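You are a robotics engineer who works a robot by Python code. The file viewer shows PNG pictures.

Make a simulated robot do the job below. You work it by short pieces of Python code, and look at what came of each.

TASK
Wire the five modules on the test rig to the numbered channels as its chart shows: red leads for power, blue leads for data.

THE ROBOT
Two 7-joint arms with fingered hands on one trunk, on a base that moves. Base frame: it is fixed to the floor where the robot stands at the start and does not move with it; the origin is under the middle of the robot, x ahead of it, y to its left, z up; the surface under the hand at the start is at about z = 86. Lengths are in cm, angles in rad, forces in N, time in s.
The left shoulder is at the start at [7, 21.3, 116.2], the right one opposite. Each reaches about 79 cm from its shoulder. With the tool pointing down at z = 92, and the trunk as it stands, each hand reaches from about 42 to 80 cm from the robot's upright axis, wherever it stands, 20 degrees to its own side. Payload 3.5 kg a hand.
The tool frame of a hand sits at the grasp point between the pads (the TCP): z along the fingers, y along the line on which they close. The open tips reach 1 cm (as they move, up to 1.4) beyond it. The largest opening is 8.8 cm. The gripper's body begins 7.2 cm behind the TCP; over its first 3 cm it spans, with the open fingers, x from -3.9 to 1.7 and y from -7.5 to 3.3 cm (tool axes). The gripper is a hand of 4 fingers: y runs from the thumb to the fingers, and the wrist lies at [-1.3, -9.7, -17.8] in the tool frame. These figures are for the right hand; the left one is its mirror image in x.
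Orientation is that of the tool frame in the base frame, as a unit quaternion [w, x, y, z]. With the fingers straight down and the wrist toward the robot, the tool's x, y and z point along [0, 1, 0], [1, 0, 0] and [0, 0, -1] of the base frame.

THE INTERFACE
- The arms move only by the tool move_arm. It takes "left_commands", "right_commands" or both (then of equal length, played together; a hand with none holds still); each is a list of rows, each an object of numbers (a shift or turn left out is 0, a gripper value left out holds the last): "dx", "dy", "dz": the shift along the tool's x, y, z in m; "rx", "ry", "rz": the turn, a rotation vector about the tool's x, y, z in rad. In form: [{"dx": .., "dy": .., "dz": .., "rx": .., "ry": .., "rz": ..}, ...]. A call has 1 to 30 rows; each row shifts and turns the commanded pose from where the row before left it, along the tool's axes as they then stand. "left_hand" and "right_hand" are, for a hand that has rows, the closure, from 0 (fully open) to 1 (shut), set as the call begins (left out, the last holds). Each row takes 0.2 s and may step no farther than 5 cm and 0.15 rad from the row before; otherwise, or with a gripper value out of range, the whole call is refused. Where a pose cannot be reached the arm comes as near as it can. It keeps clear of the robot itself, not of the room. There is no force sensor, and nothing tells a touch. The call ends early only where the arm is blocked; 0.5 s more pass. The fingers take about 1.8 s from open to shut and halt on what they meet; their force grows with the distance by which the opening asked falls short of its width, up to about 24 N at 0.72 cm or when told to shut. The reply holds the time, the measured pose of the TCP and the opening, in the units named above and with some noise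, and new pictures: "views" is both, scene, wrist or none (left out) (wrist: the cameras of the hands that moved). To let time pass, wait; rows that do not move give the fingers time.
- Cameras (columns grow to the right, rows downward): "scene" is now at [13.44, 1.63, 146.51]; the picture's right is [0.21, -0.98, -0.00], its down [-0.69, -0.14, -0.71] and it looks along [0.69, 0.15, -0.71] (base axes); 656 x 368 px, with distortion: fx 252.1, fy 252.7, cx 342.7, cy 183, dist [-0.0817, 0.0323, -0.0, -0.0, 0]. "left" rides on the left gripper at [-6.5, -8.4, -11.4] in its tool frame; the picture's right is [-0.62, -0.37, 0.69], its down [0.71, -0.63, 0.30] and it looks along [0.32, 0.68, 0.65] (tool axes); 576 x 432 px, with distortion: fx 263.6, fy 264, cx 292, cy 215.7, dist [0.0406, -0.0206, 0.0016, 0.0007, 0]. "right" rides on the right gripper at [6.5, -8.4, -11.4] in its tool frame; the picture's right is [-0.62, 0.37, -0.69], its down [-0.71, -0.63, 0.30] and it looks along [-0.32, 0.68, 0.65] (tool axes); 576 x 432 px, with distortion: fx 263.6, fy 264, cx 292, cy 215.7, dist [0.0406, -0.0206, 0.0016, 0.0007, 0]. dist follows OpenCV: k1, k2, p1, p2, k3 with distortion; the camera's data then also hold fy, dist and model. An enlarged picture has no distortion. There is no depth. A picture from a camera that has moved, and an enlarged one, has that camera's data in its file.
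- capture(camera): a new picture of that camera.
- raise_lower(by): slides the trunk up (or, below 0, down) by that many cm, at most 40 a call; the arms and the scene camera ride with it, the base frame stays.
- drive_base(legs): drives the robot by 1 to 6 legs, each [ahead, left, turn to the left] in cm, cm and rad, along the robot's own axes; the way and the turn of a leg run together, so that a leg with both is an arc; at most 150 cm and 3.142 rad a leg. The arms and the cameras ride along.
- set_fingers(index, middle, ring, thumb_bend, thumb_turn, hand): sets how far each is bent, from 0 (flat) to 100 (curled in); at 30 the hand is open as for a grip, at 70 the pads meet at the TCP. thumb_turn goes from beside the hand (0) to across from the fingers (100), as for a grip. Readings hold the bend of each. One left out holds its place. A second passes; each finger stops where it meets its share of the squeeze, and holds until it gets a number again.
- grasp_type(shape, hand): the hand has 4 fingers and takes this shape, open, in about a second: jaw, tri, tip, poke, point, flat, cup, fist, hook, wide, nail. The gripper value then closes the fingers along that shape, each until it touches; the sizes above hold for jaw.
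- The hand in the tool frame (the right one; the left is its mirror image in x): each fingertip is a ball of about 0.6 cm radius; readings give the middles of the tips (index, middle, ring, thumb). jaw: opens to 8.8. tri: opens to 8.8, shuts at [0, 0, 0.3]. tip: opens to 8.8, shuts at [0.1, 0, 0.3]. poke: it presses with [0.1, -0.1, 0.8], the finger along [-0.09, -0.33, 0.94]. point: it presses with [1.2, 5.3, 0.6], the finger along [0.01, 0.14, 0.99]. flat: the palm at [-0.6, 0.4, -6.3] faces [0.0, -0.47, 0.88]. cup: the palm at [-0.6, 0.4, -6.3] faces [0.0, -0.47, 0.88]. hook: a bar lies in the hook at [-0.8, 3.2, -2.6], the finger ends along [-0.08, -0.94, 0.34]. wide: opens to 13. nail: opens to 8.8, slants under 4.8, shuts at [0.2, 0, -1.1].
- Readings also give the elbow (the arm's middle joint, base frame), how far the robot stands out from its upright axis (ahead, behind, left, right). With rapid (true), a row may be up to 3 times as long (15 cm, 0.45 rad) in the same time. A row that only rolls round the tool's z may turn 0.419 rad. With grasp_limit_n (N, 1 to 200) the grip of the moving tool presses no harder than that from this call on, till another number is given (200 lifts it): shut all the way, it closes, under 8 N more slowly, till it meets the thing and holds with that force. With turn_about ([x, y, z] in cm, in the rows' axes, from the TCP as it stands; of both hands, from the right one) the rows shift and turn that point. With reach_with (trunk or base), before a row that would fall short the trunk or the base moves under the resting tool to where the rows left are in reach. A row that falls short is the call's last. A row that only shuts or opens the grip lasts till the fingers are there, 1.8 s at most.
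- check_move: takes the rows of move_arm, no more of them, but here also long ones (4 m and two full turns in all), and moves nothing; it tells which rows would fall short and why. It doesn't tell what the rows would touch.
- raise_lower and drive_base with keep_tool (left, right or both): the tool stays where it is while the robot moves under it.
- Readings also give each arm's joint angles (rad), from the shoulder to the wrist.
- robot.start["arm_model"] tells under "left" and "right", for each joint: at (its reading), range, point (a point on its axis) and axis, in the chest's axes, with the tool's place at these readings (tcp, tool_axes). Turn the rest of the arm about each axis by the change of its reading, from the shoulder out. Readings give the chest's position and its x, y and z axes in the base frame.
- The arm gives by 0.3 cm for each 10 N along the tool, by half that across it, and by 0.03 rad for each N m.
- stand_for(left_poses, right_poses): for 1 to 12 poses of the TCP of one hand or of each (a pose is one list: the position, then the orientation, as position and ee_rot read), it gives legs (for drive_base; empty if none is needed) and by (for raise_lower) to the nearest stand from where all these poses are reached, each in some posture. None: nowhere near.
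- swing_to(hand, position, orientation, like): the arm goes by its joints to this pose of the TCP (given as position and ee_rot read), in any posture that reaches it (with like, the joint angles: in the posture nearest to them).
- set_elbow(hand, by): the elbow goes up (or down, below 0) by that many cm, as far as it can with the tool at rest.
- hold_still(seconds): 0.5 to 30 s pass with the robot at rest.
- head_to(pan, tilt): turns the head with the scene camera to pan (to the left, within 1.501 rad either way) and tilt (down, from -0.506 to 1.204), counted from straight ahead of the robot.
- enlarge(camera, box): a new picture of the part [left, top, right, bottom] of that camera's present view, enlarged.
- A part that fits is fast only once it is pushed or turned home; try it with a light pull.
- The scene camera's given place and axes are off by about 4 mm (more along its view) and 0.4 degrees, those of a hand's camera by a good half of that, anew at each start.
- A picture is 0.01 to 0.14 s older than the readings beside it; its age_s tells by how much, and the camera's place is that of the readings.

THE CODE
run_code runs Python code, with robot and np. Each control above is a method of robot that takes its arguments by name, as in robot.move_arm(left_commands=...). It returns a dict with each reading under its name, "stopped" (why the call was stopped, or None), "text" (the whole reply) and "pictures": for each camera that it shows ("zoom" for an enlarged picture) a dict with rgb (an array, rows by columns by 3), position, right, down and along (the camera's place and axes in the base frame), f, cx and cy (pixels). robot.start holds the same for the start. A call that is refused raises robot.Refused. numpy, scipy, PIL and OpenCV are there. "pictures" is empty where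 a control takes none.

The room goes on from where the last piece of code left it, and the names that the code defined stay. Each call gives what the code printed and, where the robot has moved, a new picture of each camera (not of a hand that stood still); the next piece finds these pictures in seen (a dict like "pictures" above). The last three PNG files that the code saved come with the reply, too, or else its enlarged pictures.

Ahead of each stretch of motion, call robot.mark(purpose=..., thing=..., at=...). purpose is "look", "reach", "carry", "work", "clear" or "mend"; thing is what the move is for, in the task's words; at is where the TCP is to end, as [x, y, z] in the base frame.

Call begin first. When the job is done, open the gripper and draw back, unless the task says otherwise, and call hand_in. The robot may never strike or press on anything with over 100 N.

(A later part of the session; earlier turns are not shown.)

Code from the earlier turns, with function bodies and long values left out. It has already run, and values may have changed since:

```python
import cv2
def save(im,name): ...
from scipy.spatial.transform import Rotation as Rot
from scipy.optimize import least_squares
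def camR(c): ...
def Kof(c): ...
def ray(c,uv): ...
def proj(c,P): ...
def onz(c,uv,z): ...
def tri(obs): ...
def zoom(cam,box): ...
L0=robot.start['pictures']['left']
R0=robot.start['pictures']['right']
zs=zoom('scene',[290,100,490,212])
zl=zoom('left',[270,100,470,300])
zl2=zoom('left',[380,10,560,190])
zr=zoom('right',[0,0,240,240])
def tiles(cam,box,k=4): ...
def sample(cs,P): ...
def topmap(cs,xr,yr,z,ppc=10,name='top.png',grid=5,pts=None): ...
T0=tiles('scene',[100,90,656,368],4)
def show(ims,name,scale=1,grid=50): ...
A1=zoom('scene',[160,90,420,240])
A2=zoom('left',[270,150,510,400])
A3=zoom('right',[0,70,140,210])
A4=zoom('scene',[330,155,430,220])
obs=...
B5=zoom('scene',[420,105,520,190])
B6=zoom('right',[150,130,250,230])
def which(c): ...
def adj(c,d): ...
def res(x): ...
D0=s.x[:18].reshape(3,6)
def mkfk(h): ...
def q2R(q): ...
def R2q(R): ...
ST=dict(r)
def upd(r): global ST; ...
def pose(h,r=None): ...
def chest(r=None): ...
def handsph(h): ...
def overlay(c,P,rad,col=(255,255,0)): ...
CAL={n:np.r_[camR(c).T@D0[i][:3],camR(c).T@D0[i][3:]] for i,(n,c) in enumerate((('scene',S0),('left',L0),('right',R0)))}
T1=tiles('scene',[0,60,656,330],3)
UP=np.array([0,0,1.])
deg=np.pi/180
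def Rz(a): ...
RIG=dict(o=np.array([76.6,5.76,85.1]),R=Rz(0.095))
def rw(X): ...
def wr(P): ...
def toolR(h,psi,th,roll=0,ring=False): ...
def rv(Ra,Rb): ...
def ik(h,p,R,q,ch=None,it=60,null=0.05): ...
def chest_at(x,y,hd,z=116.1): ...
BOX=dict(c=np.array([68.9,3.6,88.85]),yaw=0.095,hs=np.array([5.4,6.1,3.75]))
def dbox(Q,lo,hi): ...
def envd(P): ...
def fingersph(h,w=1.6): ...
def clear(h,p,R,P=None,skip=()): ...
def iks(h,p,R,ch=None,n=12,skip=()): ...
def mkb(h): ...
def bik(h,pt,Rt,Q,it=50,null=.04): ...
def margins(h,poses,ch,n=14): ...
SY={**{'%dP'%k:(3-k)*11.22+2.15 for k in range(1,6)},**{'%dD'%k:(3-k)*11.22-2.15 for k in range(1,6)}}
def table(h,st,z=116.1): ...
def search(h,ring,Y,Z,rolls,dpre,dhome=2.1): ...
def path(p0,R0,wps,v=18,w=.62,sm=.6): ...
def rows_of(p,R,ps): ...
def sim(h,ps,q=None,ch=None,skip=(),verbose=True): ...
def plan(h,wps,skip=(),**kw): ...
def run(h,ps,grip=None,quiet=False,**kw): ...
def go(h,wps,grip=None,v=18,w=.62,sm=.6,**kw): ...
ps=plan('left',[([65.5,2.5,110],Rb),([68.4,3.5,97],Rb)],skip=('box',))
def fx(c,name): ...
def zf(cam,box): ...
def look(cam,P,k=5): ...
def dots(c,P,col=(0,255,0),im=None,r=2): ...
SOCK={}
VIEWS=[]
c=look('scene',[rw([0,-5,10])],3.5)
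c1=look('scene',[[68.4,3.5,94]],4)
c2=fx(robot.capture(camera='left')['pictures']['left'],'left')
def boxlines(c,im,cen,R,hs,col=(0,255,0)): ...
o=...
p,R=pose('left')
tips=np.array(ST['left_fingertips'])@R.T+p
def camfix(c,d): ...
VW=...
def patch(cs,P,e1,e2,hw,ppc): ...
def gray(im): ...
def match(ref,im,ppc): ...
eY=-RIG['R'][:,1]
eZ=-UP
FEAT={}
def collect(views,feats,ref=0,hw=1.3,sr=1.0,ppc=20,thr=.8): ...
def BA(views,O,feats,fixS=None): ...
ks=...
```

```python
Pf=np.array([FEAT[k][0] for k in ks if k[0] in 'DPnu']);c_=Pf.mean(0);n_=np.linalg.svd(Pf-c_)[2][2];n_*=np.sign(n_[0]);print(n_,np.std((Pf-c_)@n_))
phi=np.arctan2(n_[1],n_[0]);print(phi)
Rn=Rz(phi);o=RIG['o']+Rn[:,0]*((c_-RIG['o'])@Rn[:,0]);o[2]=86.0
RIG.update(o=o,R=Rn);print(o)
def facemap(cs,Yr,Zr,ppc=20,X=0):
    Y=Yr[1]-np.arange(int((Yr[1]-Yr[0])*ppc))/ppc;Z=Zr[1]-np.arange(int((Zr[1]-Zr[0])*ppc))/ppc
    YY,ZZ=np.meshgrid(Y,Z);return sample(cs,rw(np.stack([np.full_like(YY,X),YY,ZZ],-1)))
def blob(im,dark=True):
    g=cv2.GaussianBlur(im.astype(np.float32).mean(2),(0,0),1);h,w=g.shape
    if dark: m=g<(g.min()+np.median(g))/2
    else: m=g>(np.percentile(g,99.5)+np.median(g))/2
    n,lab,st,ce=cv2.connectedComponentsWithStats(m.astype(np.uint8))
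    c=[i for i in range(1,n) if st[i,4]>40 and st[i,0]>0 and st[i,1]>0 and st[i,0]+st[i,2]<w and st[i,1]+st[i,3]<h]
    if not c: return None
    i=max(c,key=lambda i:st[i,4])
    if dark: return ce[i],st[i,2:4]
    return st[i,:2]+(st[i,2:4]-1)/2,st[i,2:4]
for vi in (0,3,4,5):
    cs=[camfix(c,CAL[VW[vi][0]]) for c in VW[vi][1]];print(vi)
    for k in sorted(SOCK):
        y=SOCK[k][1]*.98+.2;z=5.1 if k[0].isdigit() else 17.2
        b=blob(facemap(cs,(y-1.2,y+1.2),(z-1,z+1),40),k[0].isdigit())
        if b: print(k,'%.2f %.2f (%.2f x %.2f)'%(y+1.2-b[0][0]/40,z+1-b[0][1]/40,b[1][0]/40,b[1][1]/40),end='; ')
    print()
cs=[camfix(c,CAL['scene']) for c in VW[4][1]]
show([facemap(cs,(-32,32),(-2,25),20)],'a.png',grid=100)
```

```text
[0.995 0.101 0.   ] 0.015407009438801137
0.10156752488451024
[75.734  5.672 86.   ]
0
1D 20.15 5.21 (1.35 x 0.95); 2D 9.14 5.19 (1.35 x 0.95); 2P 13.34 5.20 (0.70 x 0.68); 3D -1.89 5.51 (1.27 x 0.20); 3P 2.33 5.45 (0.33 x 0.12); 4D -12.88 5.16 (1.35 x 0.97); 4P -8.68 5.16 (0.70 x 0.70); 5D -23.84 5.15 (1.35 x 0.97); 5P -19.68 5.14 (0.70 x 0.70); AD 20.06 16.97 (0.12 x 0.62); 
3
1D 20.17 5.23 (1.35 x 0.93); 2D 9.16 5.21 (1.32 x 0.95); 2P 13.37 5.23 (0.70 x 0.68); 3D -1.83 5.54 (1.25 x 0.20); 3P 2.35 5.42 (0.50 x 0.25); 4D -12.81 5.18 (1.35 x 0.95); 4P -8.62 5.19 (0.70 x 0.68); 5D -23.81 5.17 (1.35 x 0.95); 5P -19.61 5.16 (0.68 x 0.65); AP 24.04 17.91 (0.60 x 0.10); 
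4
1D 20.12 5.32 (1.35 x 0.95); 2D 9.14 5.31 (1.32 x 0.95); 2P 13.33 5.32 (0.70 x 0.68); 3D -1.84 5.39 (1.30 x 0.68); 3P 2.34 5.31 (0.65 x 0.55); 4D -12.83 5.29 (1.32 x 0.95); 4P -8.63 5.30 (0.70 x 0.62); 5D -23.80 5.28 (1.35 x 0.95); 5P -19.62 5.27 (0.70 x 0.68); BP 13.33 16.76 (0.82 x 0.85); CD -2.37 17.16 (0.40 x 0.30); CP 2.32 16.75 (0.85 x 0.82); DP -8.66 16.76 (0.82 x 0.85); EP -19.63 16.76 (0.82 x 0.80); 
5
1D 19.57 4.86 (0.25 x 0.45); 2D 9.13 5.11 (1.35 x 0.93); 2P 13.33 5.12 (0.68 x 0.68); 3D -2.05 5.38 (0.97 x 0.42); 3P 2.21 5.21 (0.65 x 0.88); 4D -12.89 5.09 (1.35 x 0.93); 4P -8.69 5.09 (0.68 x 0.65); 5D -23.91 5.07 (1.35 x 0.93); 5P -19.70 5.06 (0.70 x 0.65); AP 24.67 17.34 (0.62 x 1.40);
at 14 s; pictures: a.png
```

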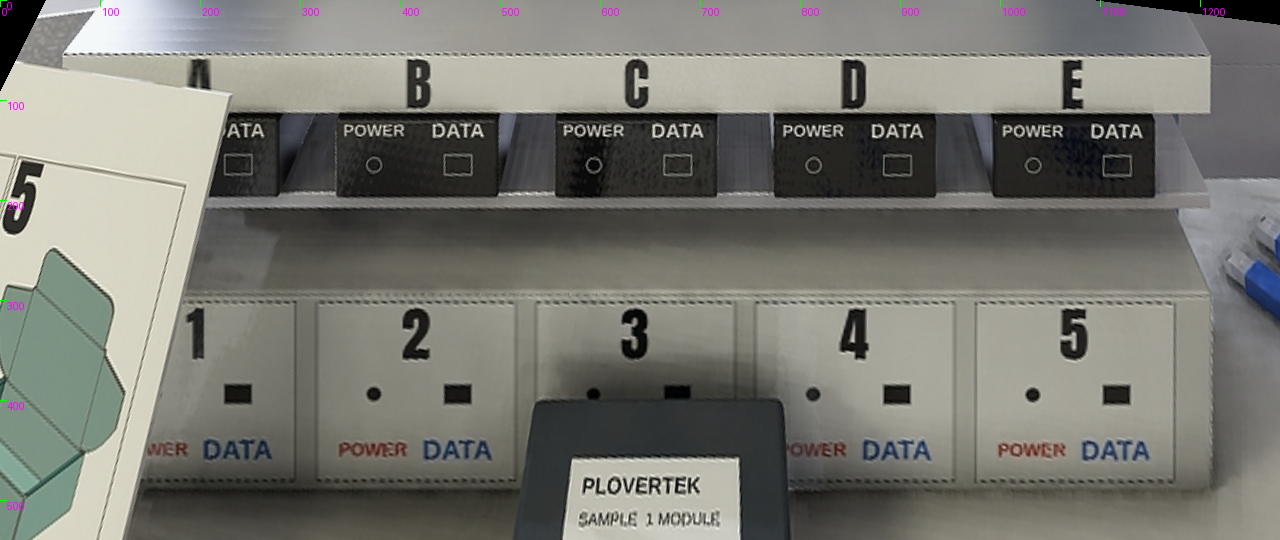

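```python
RIG['o']=rw([0,.25,0]);RIG['o'][2]=86.2;TZ=86.2
SY={**{'%dP'%k:(3-k)*11+2.1 for k in range(1,6)},**{'%dD'%k:(3-k)*11-2.1 for k in range(1,6)}}
SOCK={}
for k,y in SY.items():
    SOCK[k]=np.array([0,y,5.0]);SOCK['ABCDE'[int(k[0])-1]+k[1]]=np.array([0,y,16.45])
nm0=['scene','left','right']
for k in ['box rl','box rr','box fr','box fl','bd TR','bd BR','base R','top fr','top rr','unit br','redtip1','redtip2','redrel1','redrel2','bluerel1','bluerel2']:
    P,e=tri([(fx(c,nm0[which(c)]),uv) for c,uv in obs[k]]);print(k,P,wr(P),np.round(e,2))
print('BL',onz(fx(A1,'scene'),(60,273),86.4))
c1=look('scene',[[68.4,3.5,92]],4);c2=fx(robot.capture(camera='left')['pictures']['left'],'left')
BOX=dict(c=np.array([67.9,3.65,89.9]),yaw=0.1016,hs=np.array([5.5,6.0,3.7]))
show([dots(c2,tips,(255,0,0),boxlines(c2,c2['rgb'].copy(),BOX['c'],Rz(BOX['yaw']),BOX['hs'])),dots(c1,tips,(255,0,0),boxlines(c1,c1['rgb'].copy(),BOX['c'],Rz(BOX['yaw']),BOX['hs']))],'a.png',scale=1.3,grid=0)
```

```text
box rl [72.945 10.017 93.53 ] [-2.333  4.356  7.33 ] [0.27 0.4  0.13]
box rr [74.031 -1.512 93.477] [-2.422 -7.224  7.277] [0.12 0.35 0.25]
box fr [63.724 -2.645 86.146] [-12.791  -7.306  -0.054] [0.18 0.18]
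box fl [62.64   9.381 85.698] [-12.65    4.768  -0.502] [0.28 0.28]
bd TR [ 66.072  21.81  112.873] [-7.975 16.785 26.673] [0.11 0.11]
bd BR [50.861 22.769 87.14 ] [-23.011  19.281   0.94 ] [0.22 0.22]
base R [69.85  21.356 87.31 ] [-4.263 15.95   1.11 ] [0.02 0.02]
top fr [ 79.115 -22.828 107.79 ] [  0.475 -28.946  21.59 ] [0.03 0.03]
top rr [ 87.728 -22.09  107.692] [  9.117 -29.085  21.492] [0.05 0.05]
unit br [ 79.206 -22.956  85.934] [  0.552 -29.082  -0.266] [0.24 0.08 0.29]
redtip1 [41.065 17.661 86.825] [-33.274  15.193   0.625] [0.04 0.04]
redtip2 [38.634 15.153 86.724] [-35.947  12.944   0.524] [0.02 0.02]
redrel1 [43.413 13.694 86.781] [-31.34   11.008   0.581] [0.01 0.01]
redrel2 [40.933 11.152 87.014] [-34.065   8.731   0.814] [0.01 0.01]
bluerel1 [62.885 -6.753 86.918] [-14.042 -11.308   0.718] [0.05 0.05]
bluerel2 [ 62.528 -10.471  87.239] [-14.775 -14.971   1.039] [0.02 0.02]
BL [53.975 64.773 86.4  ]
at 14 s; pictures: a.png
```

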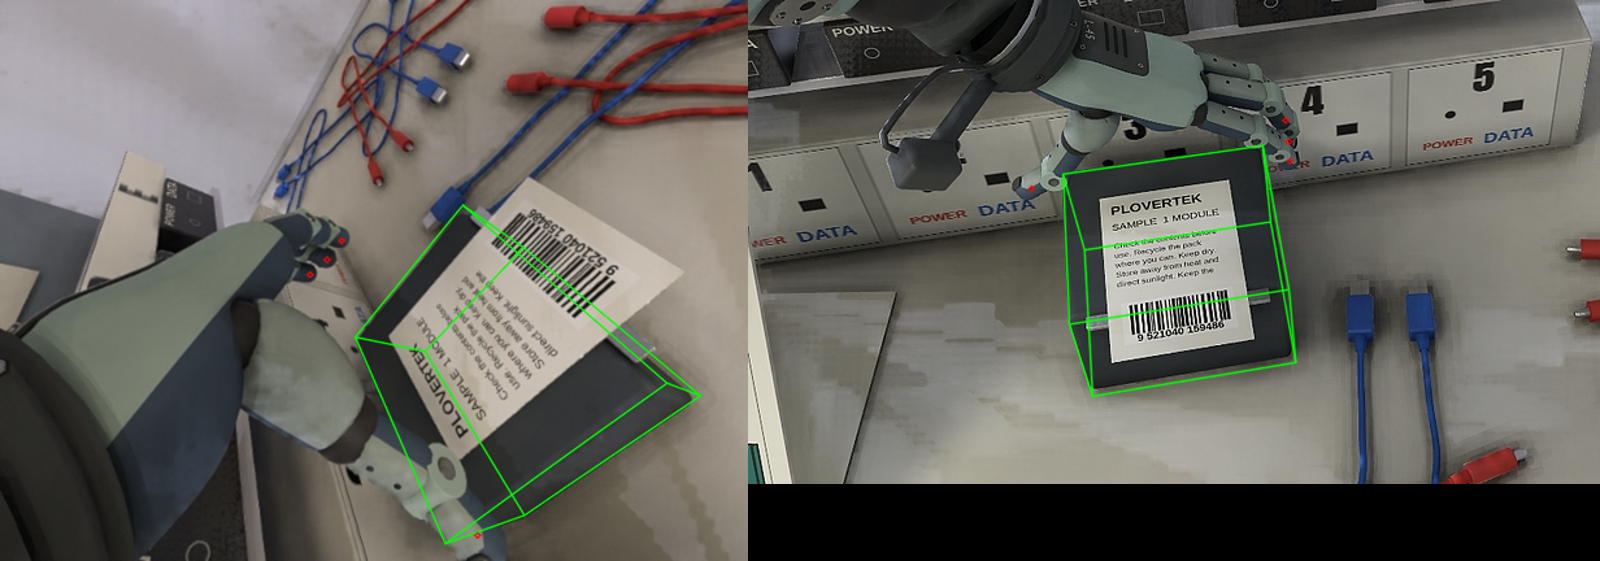

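```python
BOARD=dict(BR=np.array([50.5,22.8,86.5]),TR=np.array([66.07,21.8,112.9]),BL=np.array([53.7,64.8,86.5]))
BOX=dict(c=np.array([68.1,3.75,89.85]),yaw=0.1016,hs=np.array([5.3,5.95,3.65]));BOX0=dict(BOX)
PHI=0.1016
r=upd(robot.set_fingers(index=6,middle=8,ring=6,thumb_bend=14,hand='left'))
print(ST['left_bend'],ST['left_fingertips'],ST['left_opening'])
c1=look('scene',[[68.4,3.5,97]],6);show([c1],'a.png',scale=2,grid=0)
```

```text
[5.0, 13.0, 7.0, 21.0, 100.0] [[-0.77, 7.59, -1.5], [0.91, 7.45, -0.52], [2.51, 7.59, -1.37], [1.2, -5.71, -0.45]] 12.13
at 15 s; pictures: scene, left, a.png
```

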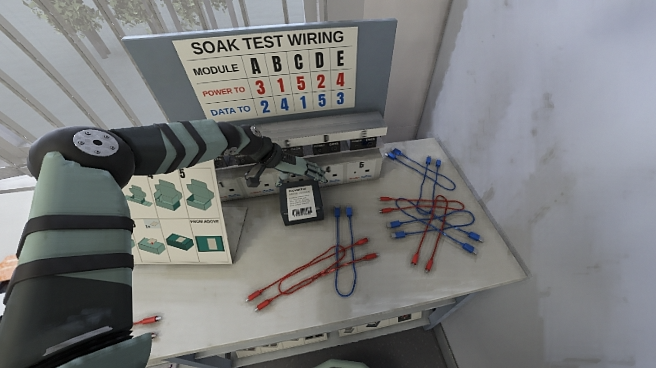

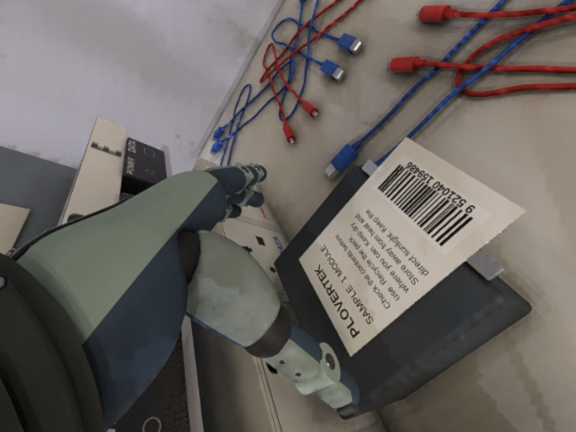

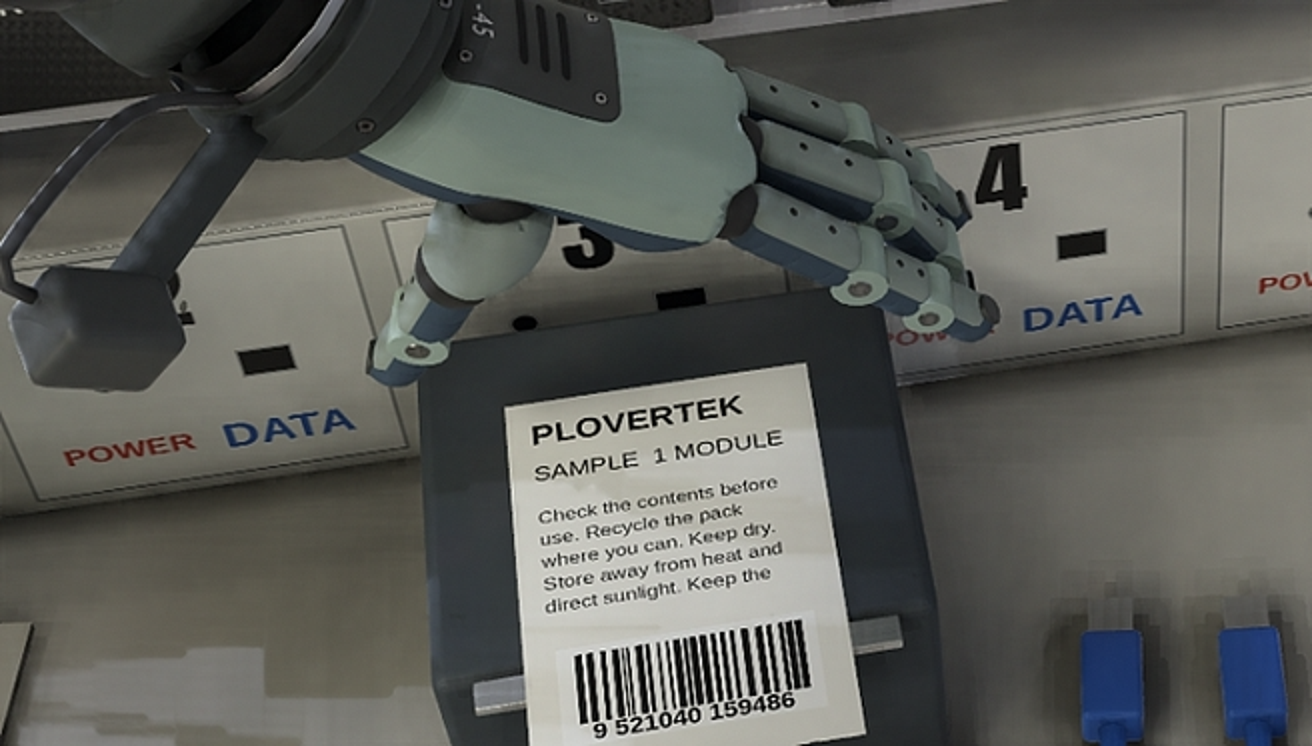

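```python
Rb=toolR('left',PHI,0,ring=True)
tgt=np.array([68.1,3.75,93.0])-Rb@np.array([1.05,.87,-.5]);print(tgt,clear('left',tgt,Rb,skip=('box',)))
robot.mark(purpose='reach',thing='the black box in front of channel 3',at=tgt.tolist())
go('left',[(tgt,Rb)],v=5)
print(ST['left_bend'],ST['left_fingertips'],ST['left_opening'])
c0=look('scene',[[68.4,3.5,94]],6)
r=upd(robot.set_fingers(index=25,middle=25,ring=25,thumb_bend=35,hand='left'))
print(ST['left_bend'],ST['left_fingertips'],ST['left_opening'],ST['left_position'],r['stopped'])
c1=look('scene',[[68.4,3.5,94]],6);show([c0,c1],'a.png',scale=1.3,grid=0)
```

```text
[66.967  4.509 92.5  ] {'rig': (3.4, 17), 'board': (3.7, 0), 'table': (6.5, 43), 'wall': (57.9, 41)}
t 17.2 left [66.76  4.34 92.69] err [-0.21 -0.17  0.19] [ 0.1  0.1 -0.3] open 12.29 q [ 1.89  0.56  0.58  1.32  0.1  -0.62 -1.66] chest z 122.22
[4.0, 8.0, 6.0, 17.0, 100.0] [[-0.77, 7.59, -1.5], [0.88, 8.01, -0.79], [2.61, 7.69, -1.37], [1.21, -6.0, -0.46]] 12.29
[16.0, 15.0, 19.0, 0.0, 100.0] [[-0.58, 6.54, -0.65], [0.9, 7.14, -0.17], [2.29, 6.3, -0.54], [1.12, -5.66, -0.39]] 10.83 [66.91, 4.19, 93.18] None
at 18 s; pictures: scene, left, a.png
```

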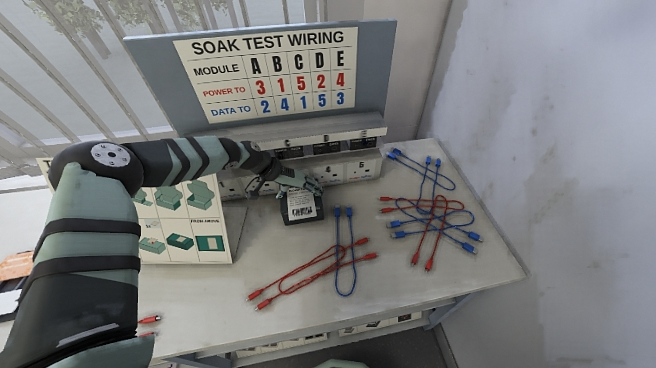

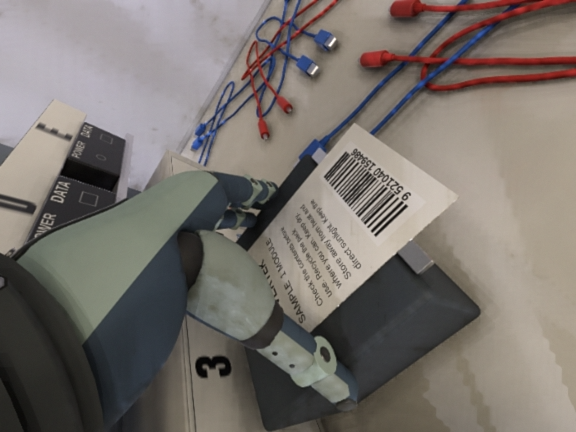

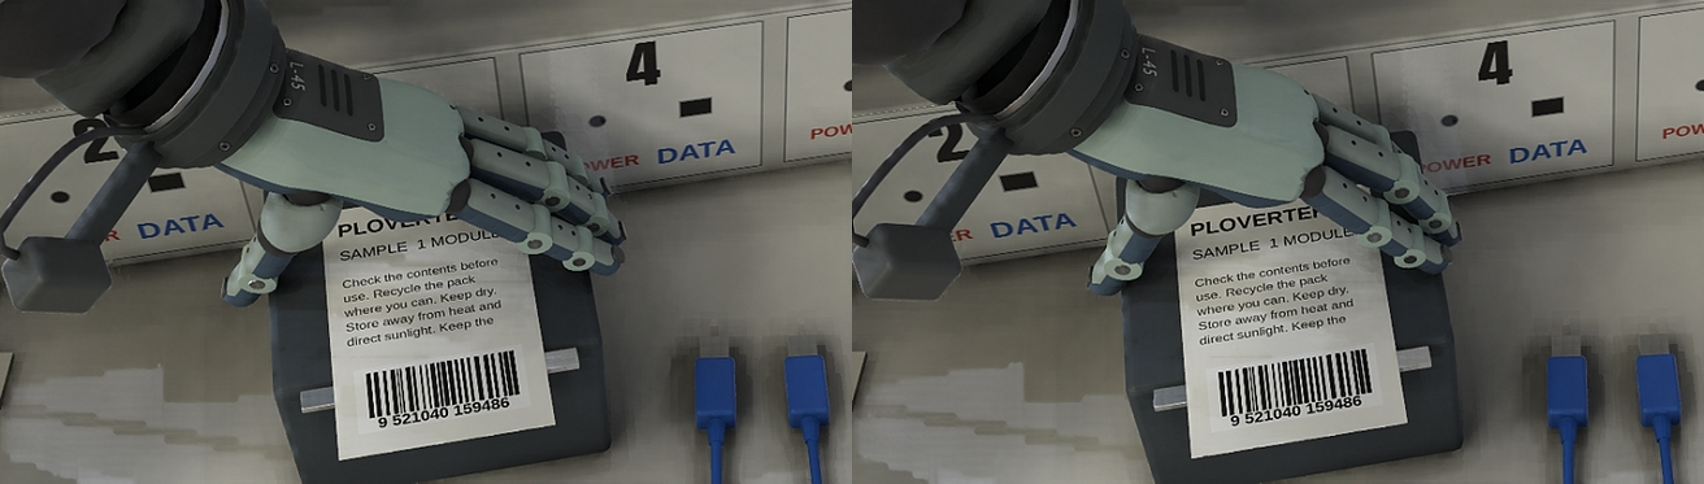

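```python
robot.mark(purpose='carry',thing='the black box in front of channel 3',at=[66.9,4.3,94.5])
p,R=pose('left')
go('left',[(p+[0,0,1.8],R)],v=2)
print(ST['left_bend'],ST['left_fingertips'],ST['left_opening'])
c2=look('scene',[[68.4,3.5,94]],6);show([c1,c2],'a.png',scale=1.3,grid=0)
```

```text
t 20.5 left [66.98  4.43 94.48] err [ 0.07  0.24 -0.5 ] [ 0.7 -0.4 -0.1] open 7.68 q [ 1.92  0.58  0.62  1.34  0.15 -0.65 -1.67] chest z 122.22
[24.0, 25.0, 30.0, 37.0, 100.0] [[-0.43, 5.63, -0.11], [0.92, 5.66, 0.44], [2.16, 5.02, 0.06], [1.0, -3.34, 0.36]] 7.68
at 20 s; pictures: scene, left, a.png
```

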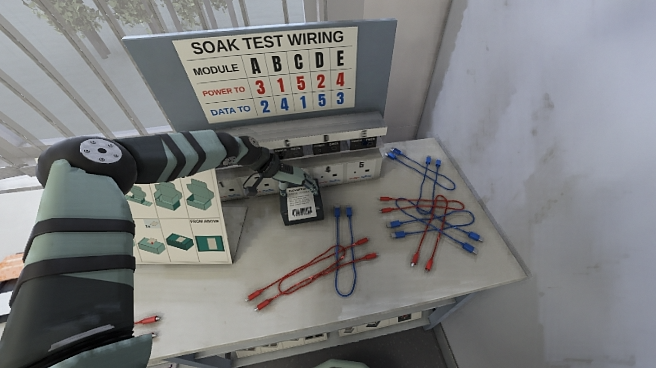

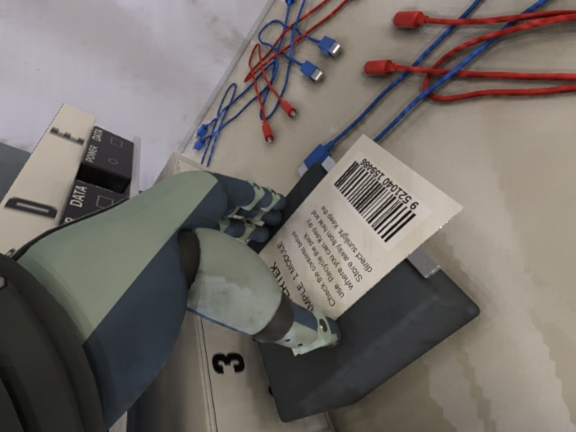

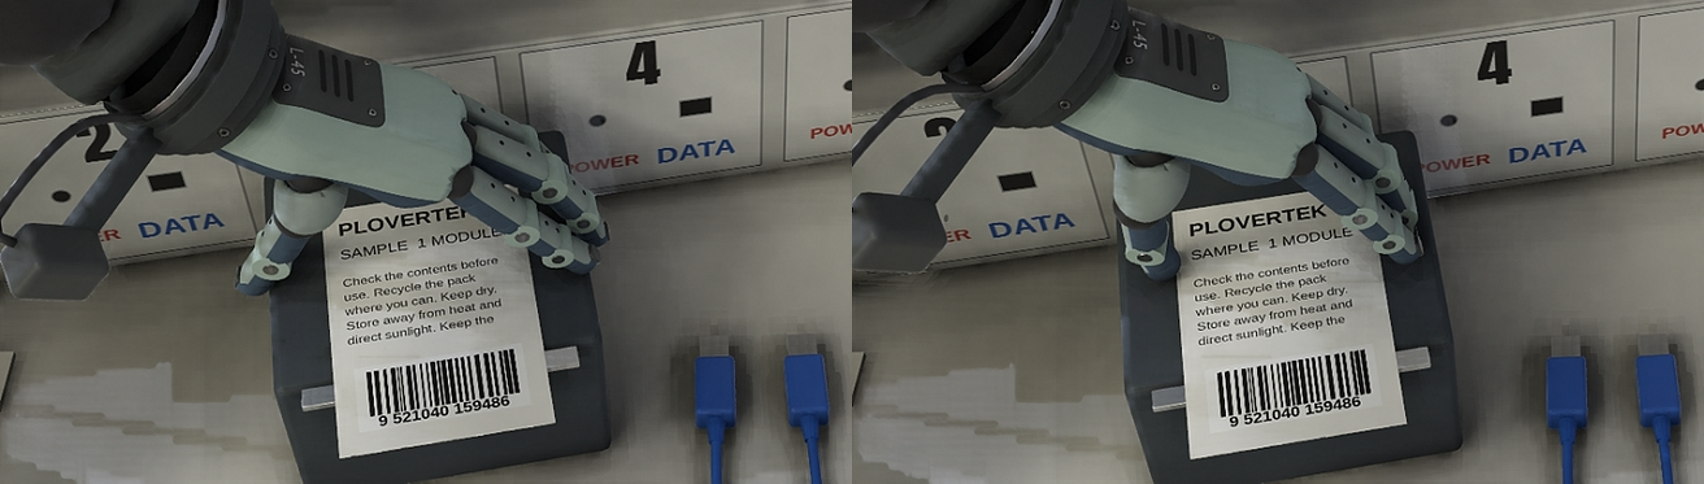

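```python
for nm,P,e1,e2 in [('label',np.array([60.5,2.8,93.75]),eY,-RIG['R'][:,0]),('label2',np.array([62.5,5,93.75]),eY,-RIG['R'][:,0]),('corner',np.array([62.6,9,86.6]),eY,eZ),('4D',rw(SOCK['4D']),eY,eZ),('plug',np.array([65,-7,87.2]),eY,-RIG['R'][:,0])]:
    ref=patch(VW[8][1] and [fx(c,'scene') for c in VW[8][1]],P,e1,e2,1.3,30)
    print(nm,[match(ref,patch([c],P,e1,e2,1.7,30),30) for c in (c0,c1,c2)])
```

```text
label [(array([ 0.007, -0.013]), np.float32(0.94396484)), (array([0.004, 0.002]), np.float32(0.94231564)), (array([ 0.001, -0.024]), np.float32(0.951864))]
label2 [(array([ 0.012, -0.037]), np.float32(0.894781)), (array([0.009, 0.018]), np.float32(0.91129726)), (array([ 0.005, -0.012]), np.float32(0.93441737))]
corner [(None, 0), (None, 0), (None, 0)]
4D [(array([ 0.027, -0.027]), np.float32(0.9883606)), (array([ 0.023, -0.004]), np.float32(0.9923279)), (array([ 0.013, -0.038]), np.float32(0.9900065))]
plug [(array([ 0.002, -0.01 ]), np.float32(0.8808917)), (array([-0.002,  0.006]), np.float32(0.88720125)), (array([-0.003, -0.026]), np.float32(0.879894))]
at 20 s; pictures: none, as the robot has not moved
```

```python
Rr=toolR('left',PHI,0,24*deg,ring=True)
ft=np.array(ST['left_fingertips'])[:3];ftw=ft@Rr.T@RIG['R'];print(ftw)
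i=np.argmax(ftw[:,1]);Yside=wr(BOX['c'])[1]-5.95
base=np.array([wr(BOX['c'])[0]-.9,Yside-.6-.45-ftw[i,1],5.6-ftw[:,2].mean()]);print(base,rw(base))
p,R=pose('left')
robot.mark(purpose='work',thing='the black box in front of channel 3',at=rw(base+[0,1,0]).tolist())
ps=plan('left',[(p+[0,-.5,1.2],R),(rw(base+[0,-.3,3]),Rr),(rw(base),Rr,5)],skip=('box',))
run('left',ps)
print(ST['left_bend'],ST['left_fingertips'])
c3=look('scene',[[68.4,3.5,94]],6)
go('left',[(rw(base+[0,1.05,0]),Rr)],v=1.2)
print(ST['left_bend'],ST['left_fingertips'])
c4=look('scene',[[68.4,3.5,94]],6);show([c3,c4],'a.png',scale=1.3,grid=0)
P=np.array([60.5,2.8,93.75]);ref=patch([c2],P,eY,-RIG['R'][:,0],1.3,30)
print([match(ref,patch([c],P,eY,-RIG['R'][:,0],2.5,30),30) for c in (c3,c4)])
```

```text
[[-0.43  -5.188 -2.189]
 [ 0.92  -4.992 -2.704]
 [ 2.16  -4.562 -2.097]]
[-8.689 -3.826  7.93 ] [67.452  1.233 94.13 ]
sim rows 10 err 0.00 margin 0.55 q [ 1.93  0.15  0.49  1.1   0.41 -0.75 -1.54] elbow [ 47.  14. 130.] {'rig': (3.2, 17, 6), 'board': (2.9, 49, 0), 'table': (7.5, 40, 9), 'wall': (52.9, 33, 5)}
check: every row is in reach
left fingertips at the last pose, as now bent (base frame): [[67.5, -3.9, 91.8], [68.7, -3.5, 91.2], [70.0, -3.0, 91.8], [68.0, 4.6, 95.1]]
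t 22.8 left [67.16  1.21 94.06] err [-0.29 -0.02 -0.07] [ 0.2 -0.2 -0.1] open 7.84 q [ 1.94  0.16  0.49  1.14  0.41 -0.73 -1.53] chest z 122.06
[24.0, 26.0, 31.0, 36.0, 100.0] [[-0.37, 5.74, -0.08], [0.92, 5.66, 0.44], [2.16, 5.02, 0.06], [1.03, -3.52, 0.33]]
t 24.8 left [67.38  2.06 94.26] err [ 0.03 -0.22  0.13] [ 0.  -0.   0.2] open 7.87 q [ 1.95  0.18  0.48  1.14  0.4  -0.74 -1.55] chest z 122.11
[24.0, 26.0, 28.0, 36.0, 100.0] [[-0.37, 5.74, -0.08], [0.92, 5.66, 0.44], [2.22, 5.34, -0.07], [1.03, -3.52, 0.33]]
[(array([-0.011,  0.011]), np.float32(0.9181209)), (array([0.007, 0.009]), np.float32(0.9408791))]
at 25 s; pictures: scene, left, a.png
```

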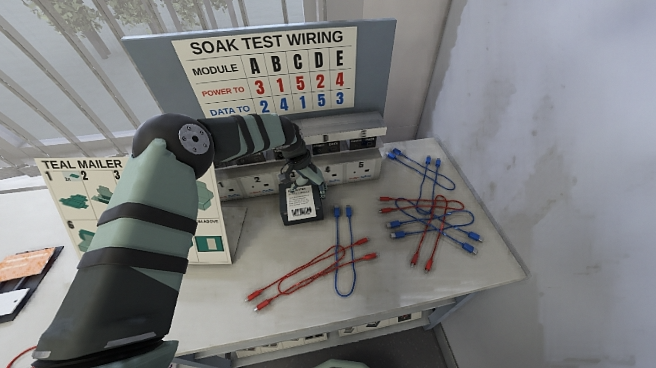

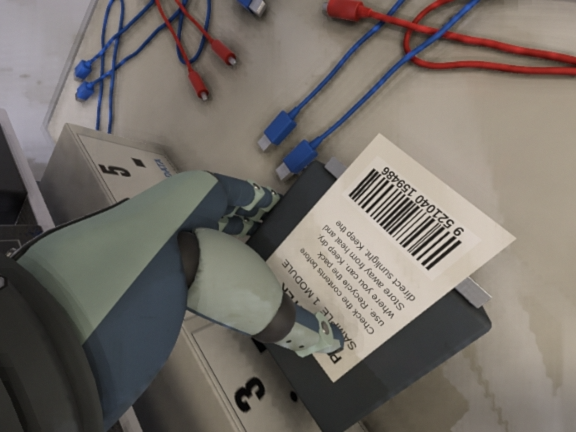

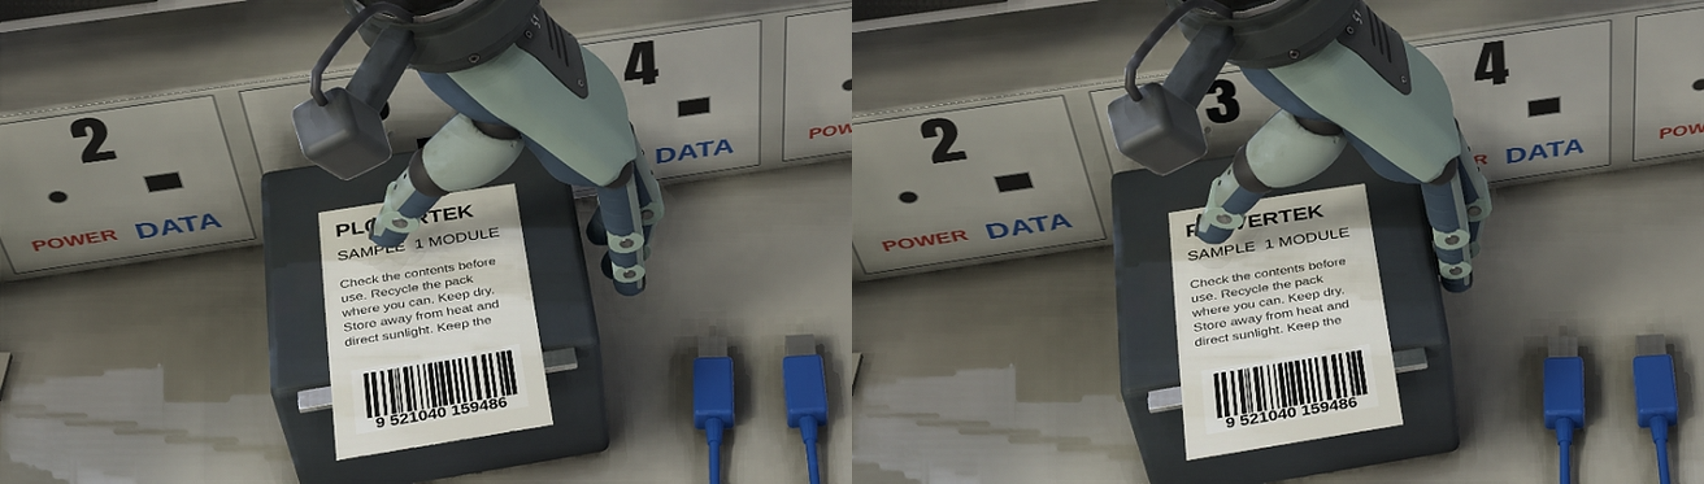

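```python
p,R=pose('left')
go('left',[(p+RIG['R']@[0,.75,0],R)],v=1.0)
print(ST['left_bend'],ST['left_fingertips'])
c5=look('scene',[[68.4,3.5,94]],6);show([c4,c5],'a.png',scale=1.3,grid=0)
print([match(ref,patch([c],P,eY,-RIG['R'][:,0],2.5,30),30) for c in (c4,c5)])
```

```text
t 26.7 left [67.4   2.17 94.09] err [ 0.1  -0.64 -0.17] [-0.6  0.2  0.4] open 7.79 q [ 1.96  0.2   0.48  1.17  0.38 -0.73 -1.56] chest z 122.01
[25.0, 25.0, 27.0, 37.0, 100.0] [[-0.25, 5.64, -0.09], [0.89, 5.61, 0.44], [2.28, 5.42, -0.18], [1.03, -3.52, 0.33]]
[(array([0.007, 0.009]), np.float32(0.9408791)), (array([-0.011,  0.019]), np.float32(0.9213715))]
at 27 s; pictures: scene, a.png
```

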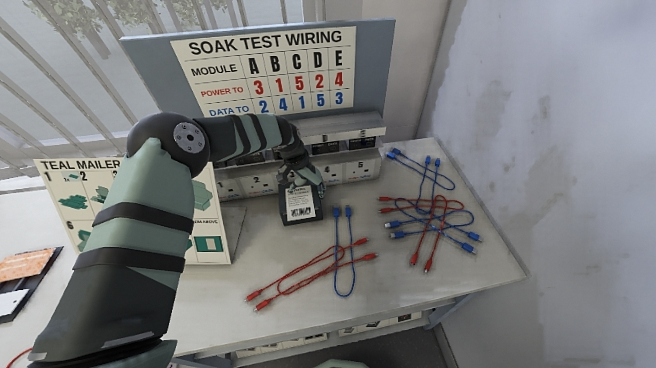

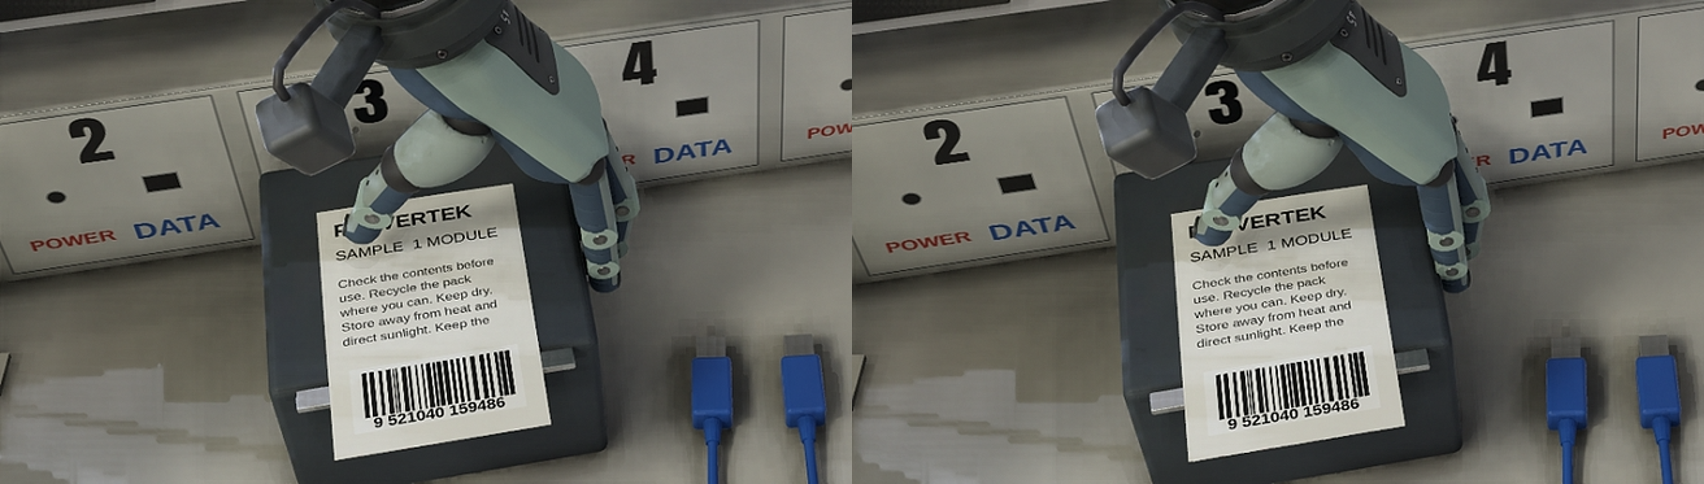

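```python
print(ST['text'])
c=zf('left',[190,150,310,270]);c6=look('scene',[[68.4,-2.5,93]],6)
show([c,c6],'a.png',scale=1.3,grid=0)
```

```text
time: 26.7
left_position: [67.4, 2.17, 94.09]
left_ee_rot: [-0.203, 0.978, 0.044, -0.01]
left_opening: 7.79
left_shape: fingers
left_bend: [25.0, 25.0, 27.0, 37.0, 100.0]
left_fingertips: [[-0.25, 5.64, -0.09], [0.89, 5.61, 0.44], [2.28, 5.42, -0.18], [1.03, -3.52, 0.33]]
left_joint angles: [1.958, 0.195, 0.478, 1.168, 0.382, -0.728, -1.555]
left_elbow: [46.68, 15.34, 130.84]
right_position: [53.46, -37.52, 147.4]
right_ee_rot: [-0.002, 0.775, 0.632, 0.0]
right_opening: 8.54
right_shape: tip
right_bend: [31.0, 93.0, 95.0, 33.0, 97.0]
right_fingertips: [[0.0, 4.82, 0.16], [-0.79, -0.3, -3.98], [-2.14, -0.5, -4.66], [-0.02, -5.05, 0.11]]
right_joint angles: [2.777, 0.126, -0.175, 0.634, -0.808, -1.457, 0.606]
right_elbow: [21.83, -31.72, 148.4]
left joints allow a turn about the tool's z of: [0.698, -2.269]
trunk travel left (down, up): [-78.5, 5.5]
robot x, y, heading: [7.29, -2.89, -0.204]
stands out: [63.7, 26.5, 32.3, 35.3]
chest position: [7.5, -3.13, 122.01]
chest axes: [[0.9798, -0.2001, -0.0047], [0.2001, 0.9798, 0.0028], [0.004, -0.0037, 1.0]]
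head pan, tilt: [0.099, 0.852]
at 27 s; pictures: a.png
```

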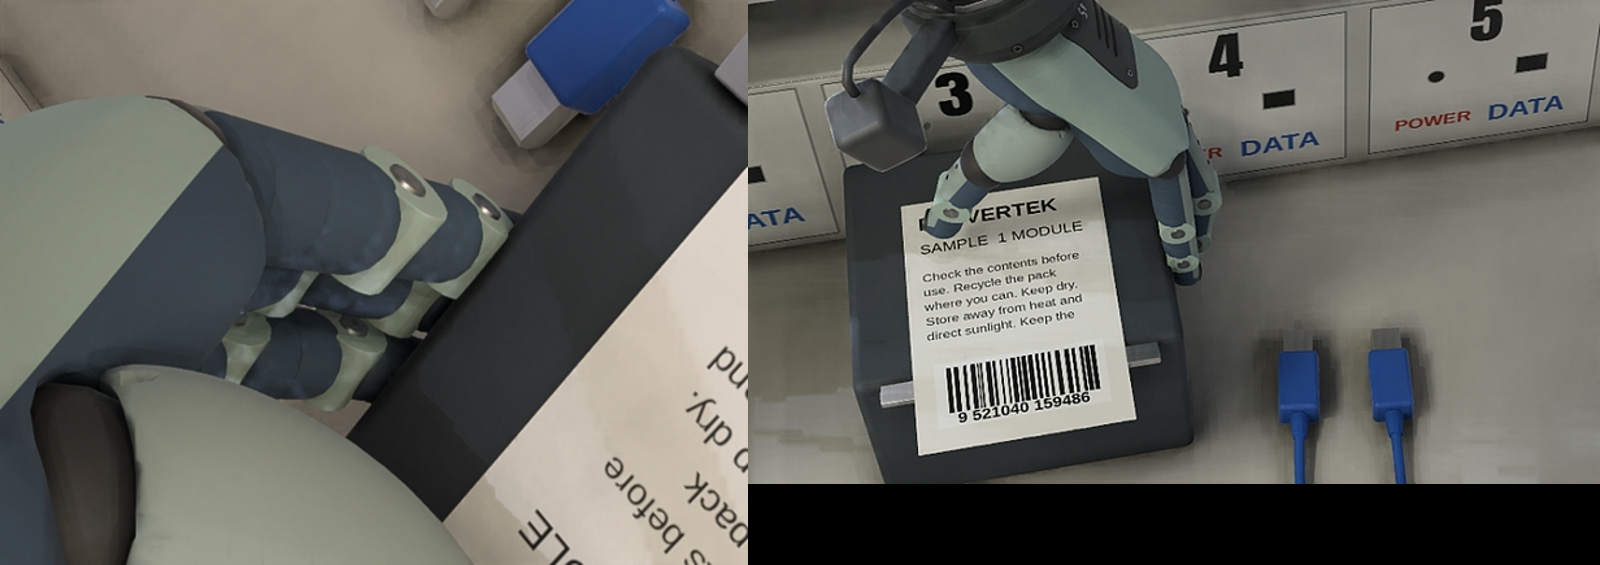

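```python
p,R=pose('left')
go('left',[(p+RIG['R']@[0,.7,0],R)],v=1.5)
print(ST['left_bend'],ST['left_fingertips'],ST['chest position'],ST['chest axes'])
c6=look('scene',[[68.4,3.5,94]],6)
mm=match(ref,patch([c6],P,eY,-RIG['R'][:,0],2.5,30),30);print(mm)
robot.mark(purpose='clear',thing='the black box in front of channel 3')
p,R=pose('left')
go('left',[(p+RIG['R']@[0,-2.0,0],R)],v=4)
print(ST['left_bend'],ST['left_fingertips'],ST['chest position'],ST['chest axes'])
c7=look('scene',[[68.4,3.5,94]],6);print(match(ref,patch([c7],P,eY,-RIG['R'][:,0],2.5,30),30))
show([c6,c7],'a.png',scale=1.3,grid=0)
```

```text
t 28.3 left [67.21  2.87 94.13] err [-0.12  0.    0.04] [0. 0. 0.] open 7.58 q [ 1.97  0.21  0.47  1.19  0.38 -0.72 -1.56] chest z 122.02
[26.0, 27.0, 28.0, 36.0, 100.0] [[-0.29, 5.38, -0.04], [0.87, 5.32, 0.56], [2.25, 5.21, 0.03], [1.03, -3.52, 0.33]] [7.49, -3.1, 122.02] [[0.9798, -0.1999, -0.0046], [0.1999, 0.9798, 0.0026], [0.004, -0.0034, 1.0]]
(array([-0.99 ,  0.021]), np.float32(0.9248271))
t 29.7 left [67.62  1.74 94.05] err [ 0.21  0.86 -0.08] [ 0.6 -0.2 -0.7] open 6.93 q [ 1.94  0.16  0.48  1.13  0.39 -0.74 -1.53] chest z 122.14
[31.0, 34.0, 31.0, 36.0, 100.0] [[-0.17, 4.87, 0.29], [0.82, 4.39, 0.74], [2.31, 4.89, -0.05], [1.03, -3.52, 0.33]] [7.33, -2.83, 122.14] [[0.9799, -0.1993, -0.0036], [0.1993, 0.9799, 0.0004], [0.0035, -0.0011, 1.0]]
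(array([-0.994,  0.016]), np.float32(0.94634914))
at 30 s; pictures: scene, right, left, a.png
```

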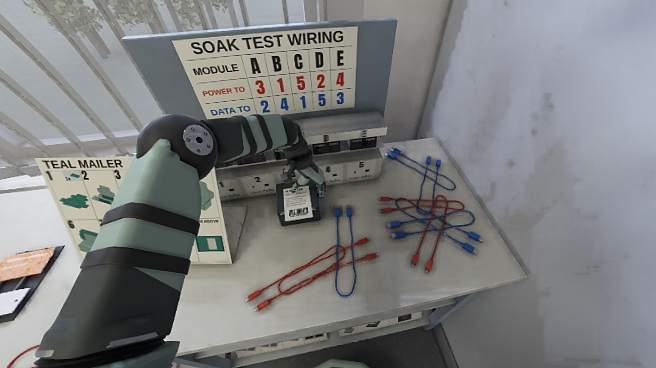

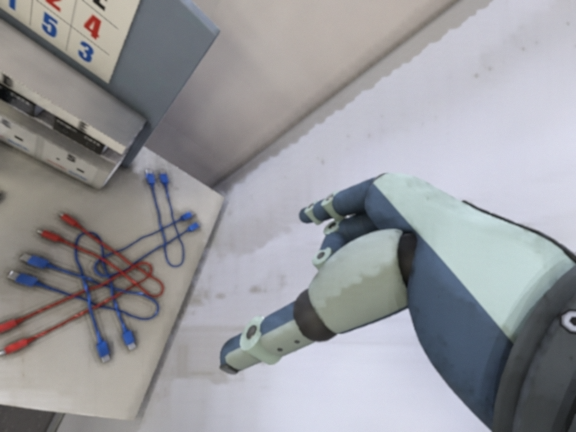

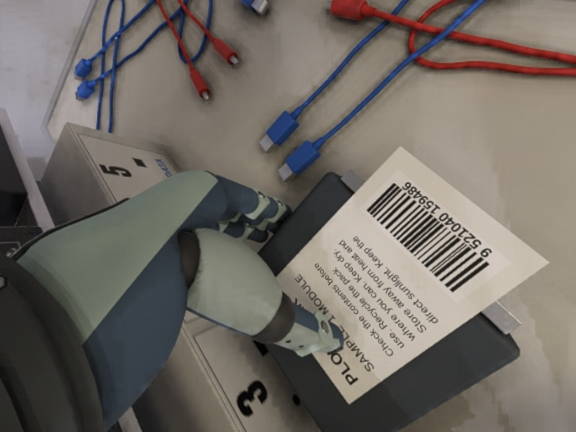

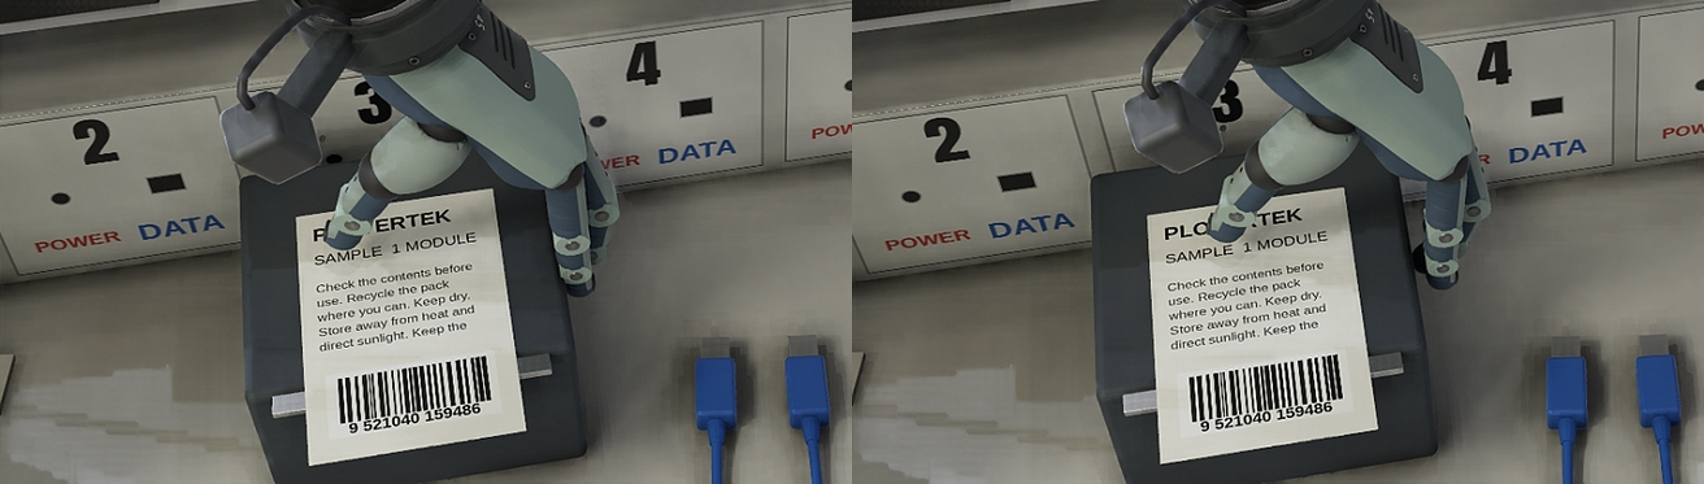

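```python
BOX=dict(c=BOX0['c']+RIG['R']@[0,.99,0],yaw=PHI,hs=BOX0['hs'])
c=look('scene',[BOX['c']],4);show([boxlines(c,c['rgb'].copy(),BOX['c'],Rz(BOX['yaw']),BOX['hs'])],'a.png',scale=2,grid=0)
print(wr(BOX['c']))
Rh=toolR('left',PHI+np.pi/2,0,15*deg,ring=True)
tipl=np.array([.9,5.0,.2]);hookP=lambda X,Z,Y=wr(BOX['c'])[1]: rw([X,Y,Z])-Rh@tipl
p,R=pose('left')
wps=[(p+[-1.2,-.4,4.5],R,10),(hookP(-2.6,11.5),Rh),(hookP(-1.35,9.3),Rh,6)]
ps=plan('left',wps,skip=('box',))
print(clear('left',hookP(-1.35,5),Rh))
```

```text
[-7.789 -0.398  3.65 ]
sim rows 21 err 0.00 margin 0.55 q [ 1.99  0.29  0.72  1.31  0.86 -0.19 -0.21] elbow [ 46.  18. 132.] {'rig': (1.8, 42, 20), 'board': (12.5, 16, 16), 'table': (7.6, 40, 0), 'wall': (51.6, 36, 17)}
check: every row is in reach
left fingertips at the last pose, as now bent (base frame): [[74.2, 4.3, 95.4], [73.6, 5.3, 95.2], [74.2, 6.8, 95.7], [66.0, 4.7, 97.6]]
{'rig': (1.8, 42), 'board': (12.9, 0), 'table': (6.4, 40), 'wall': (51.6, 36), 'box': (-0.9, 40)}
at 30 s; pictures: scene, a.png
```

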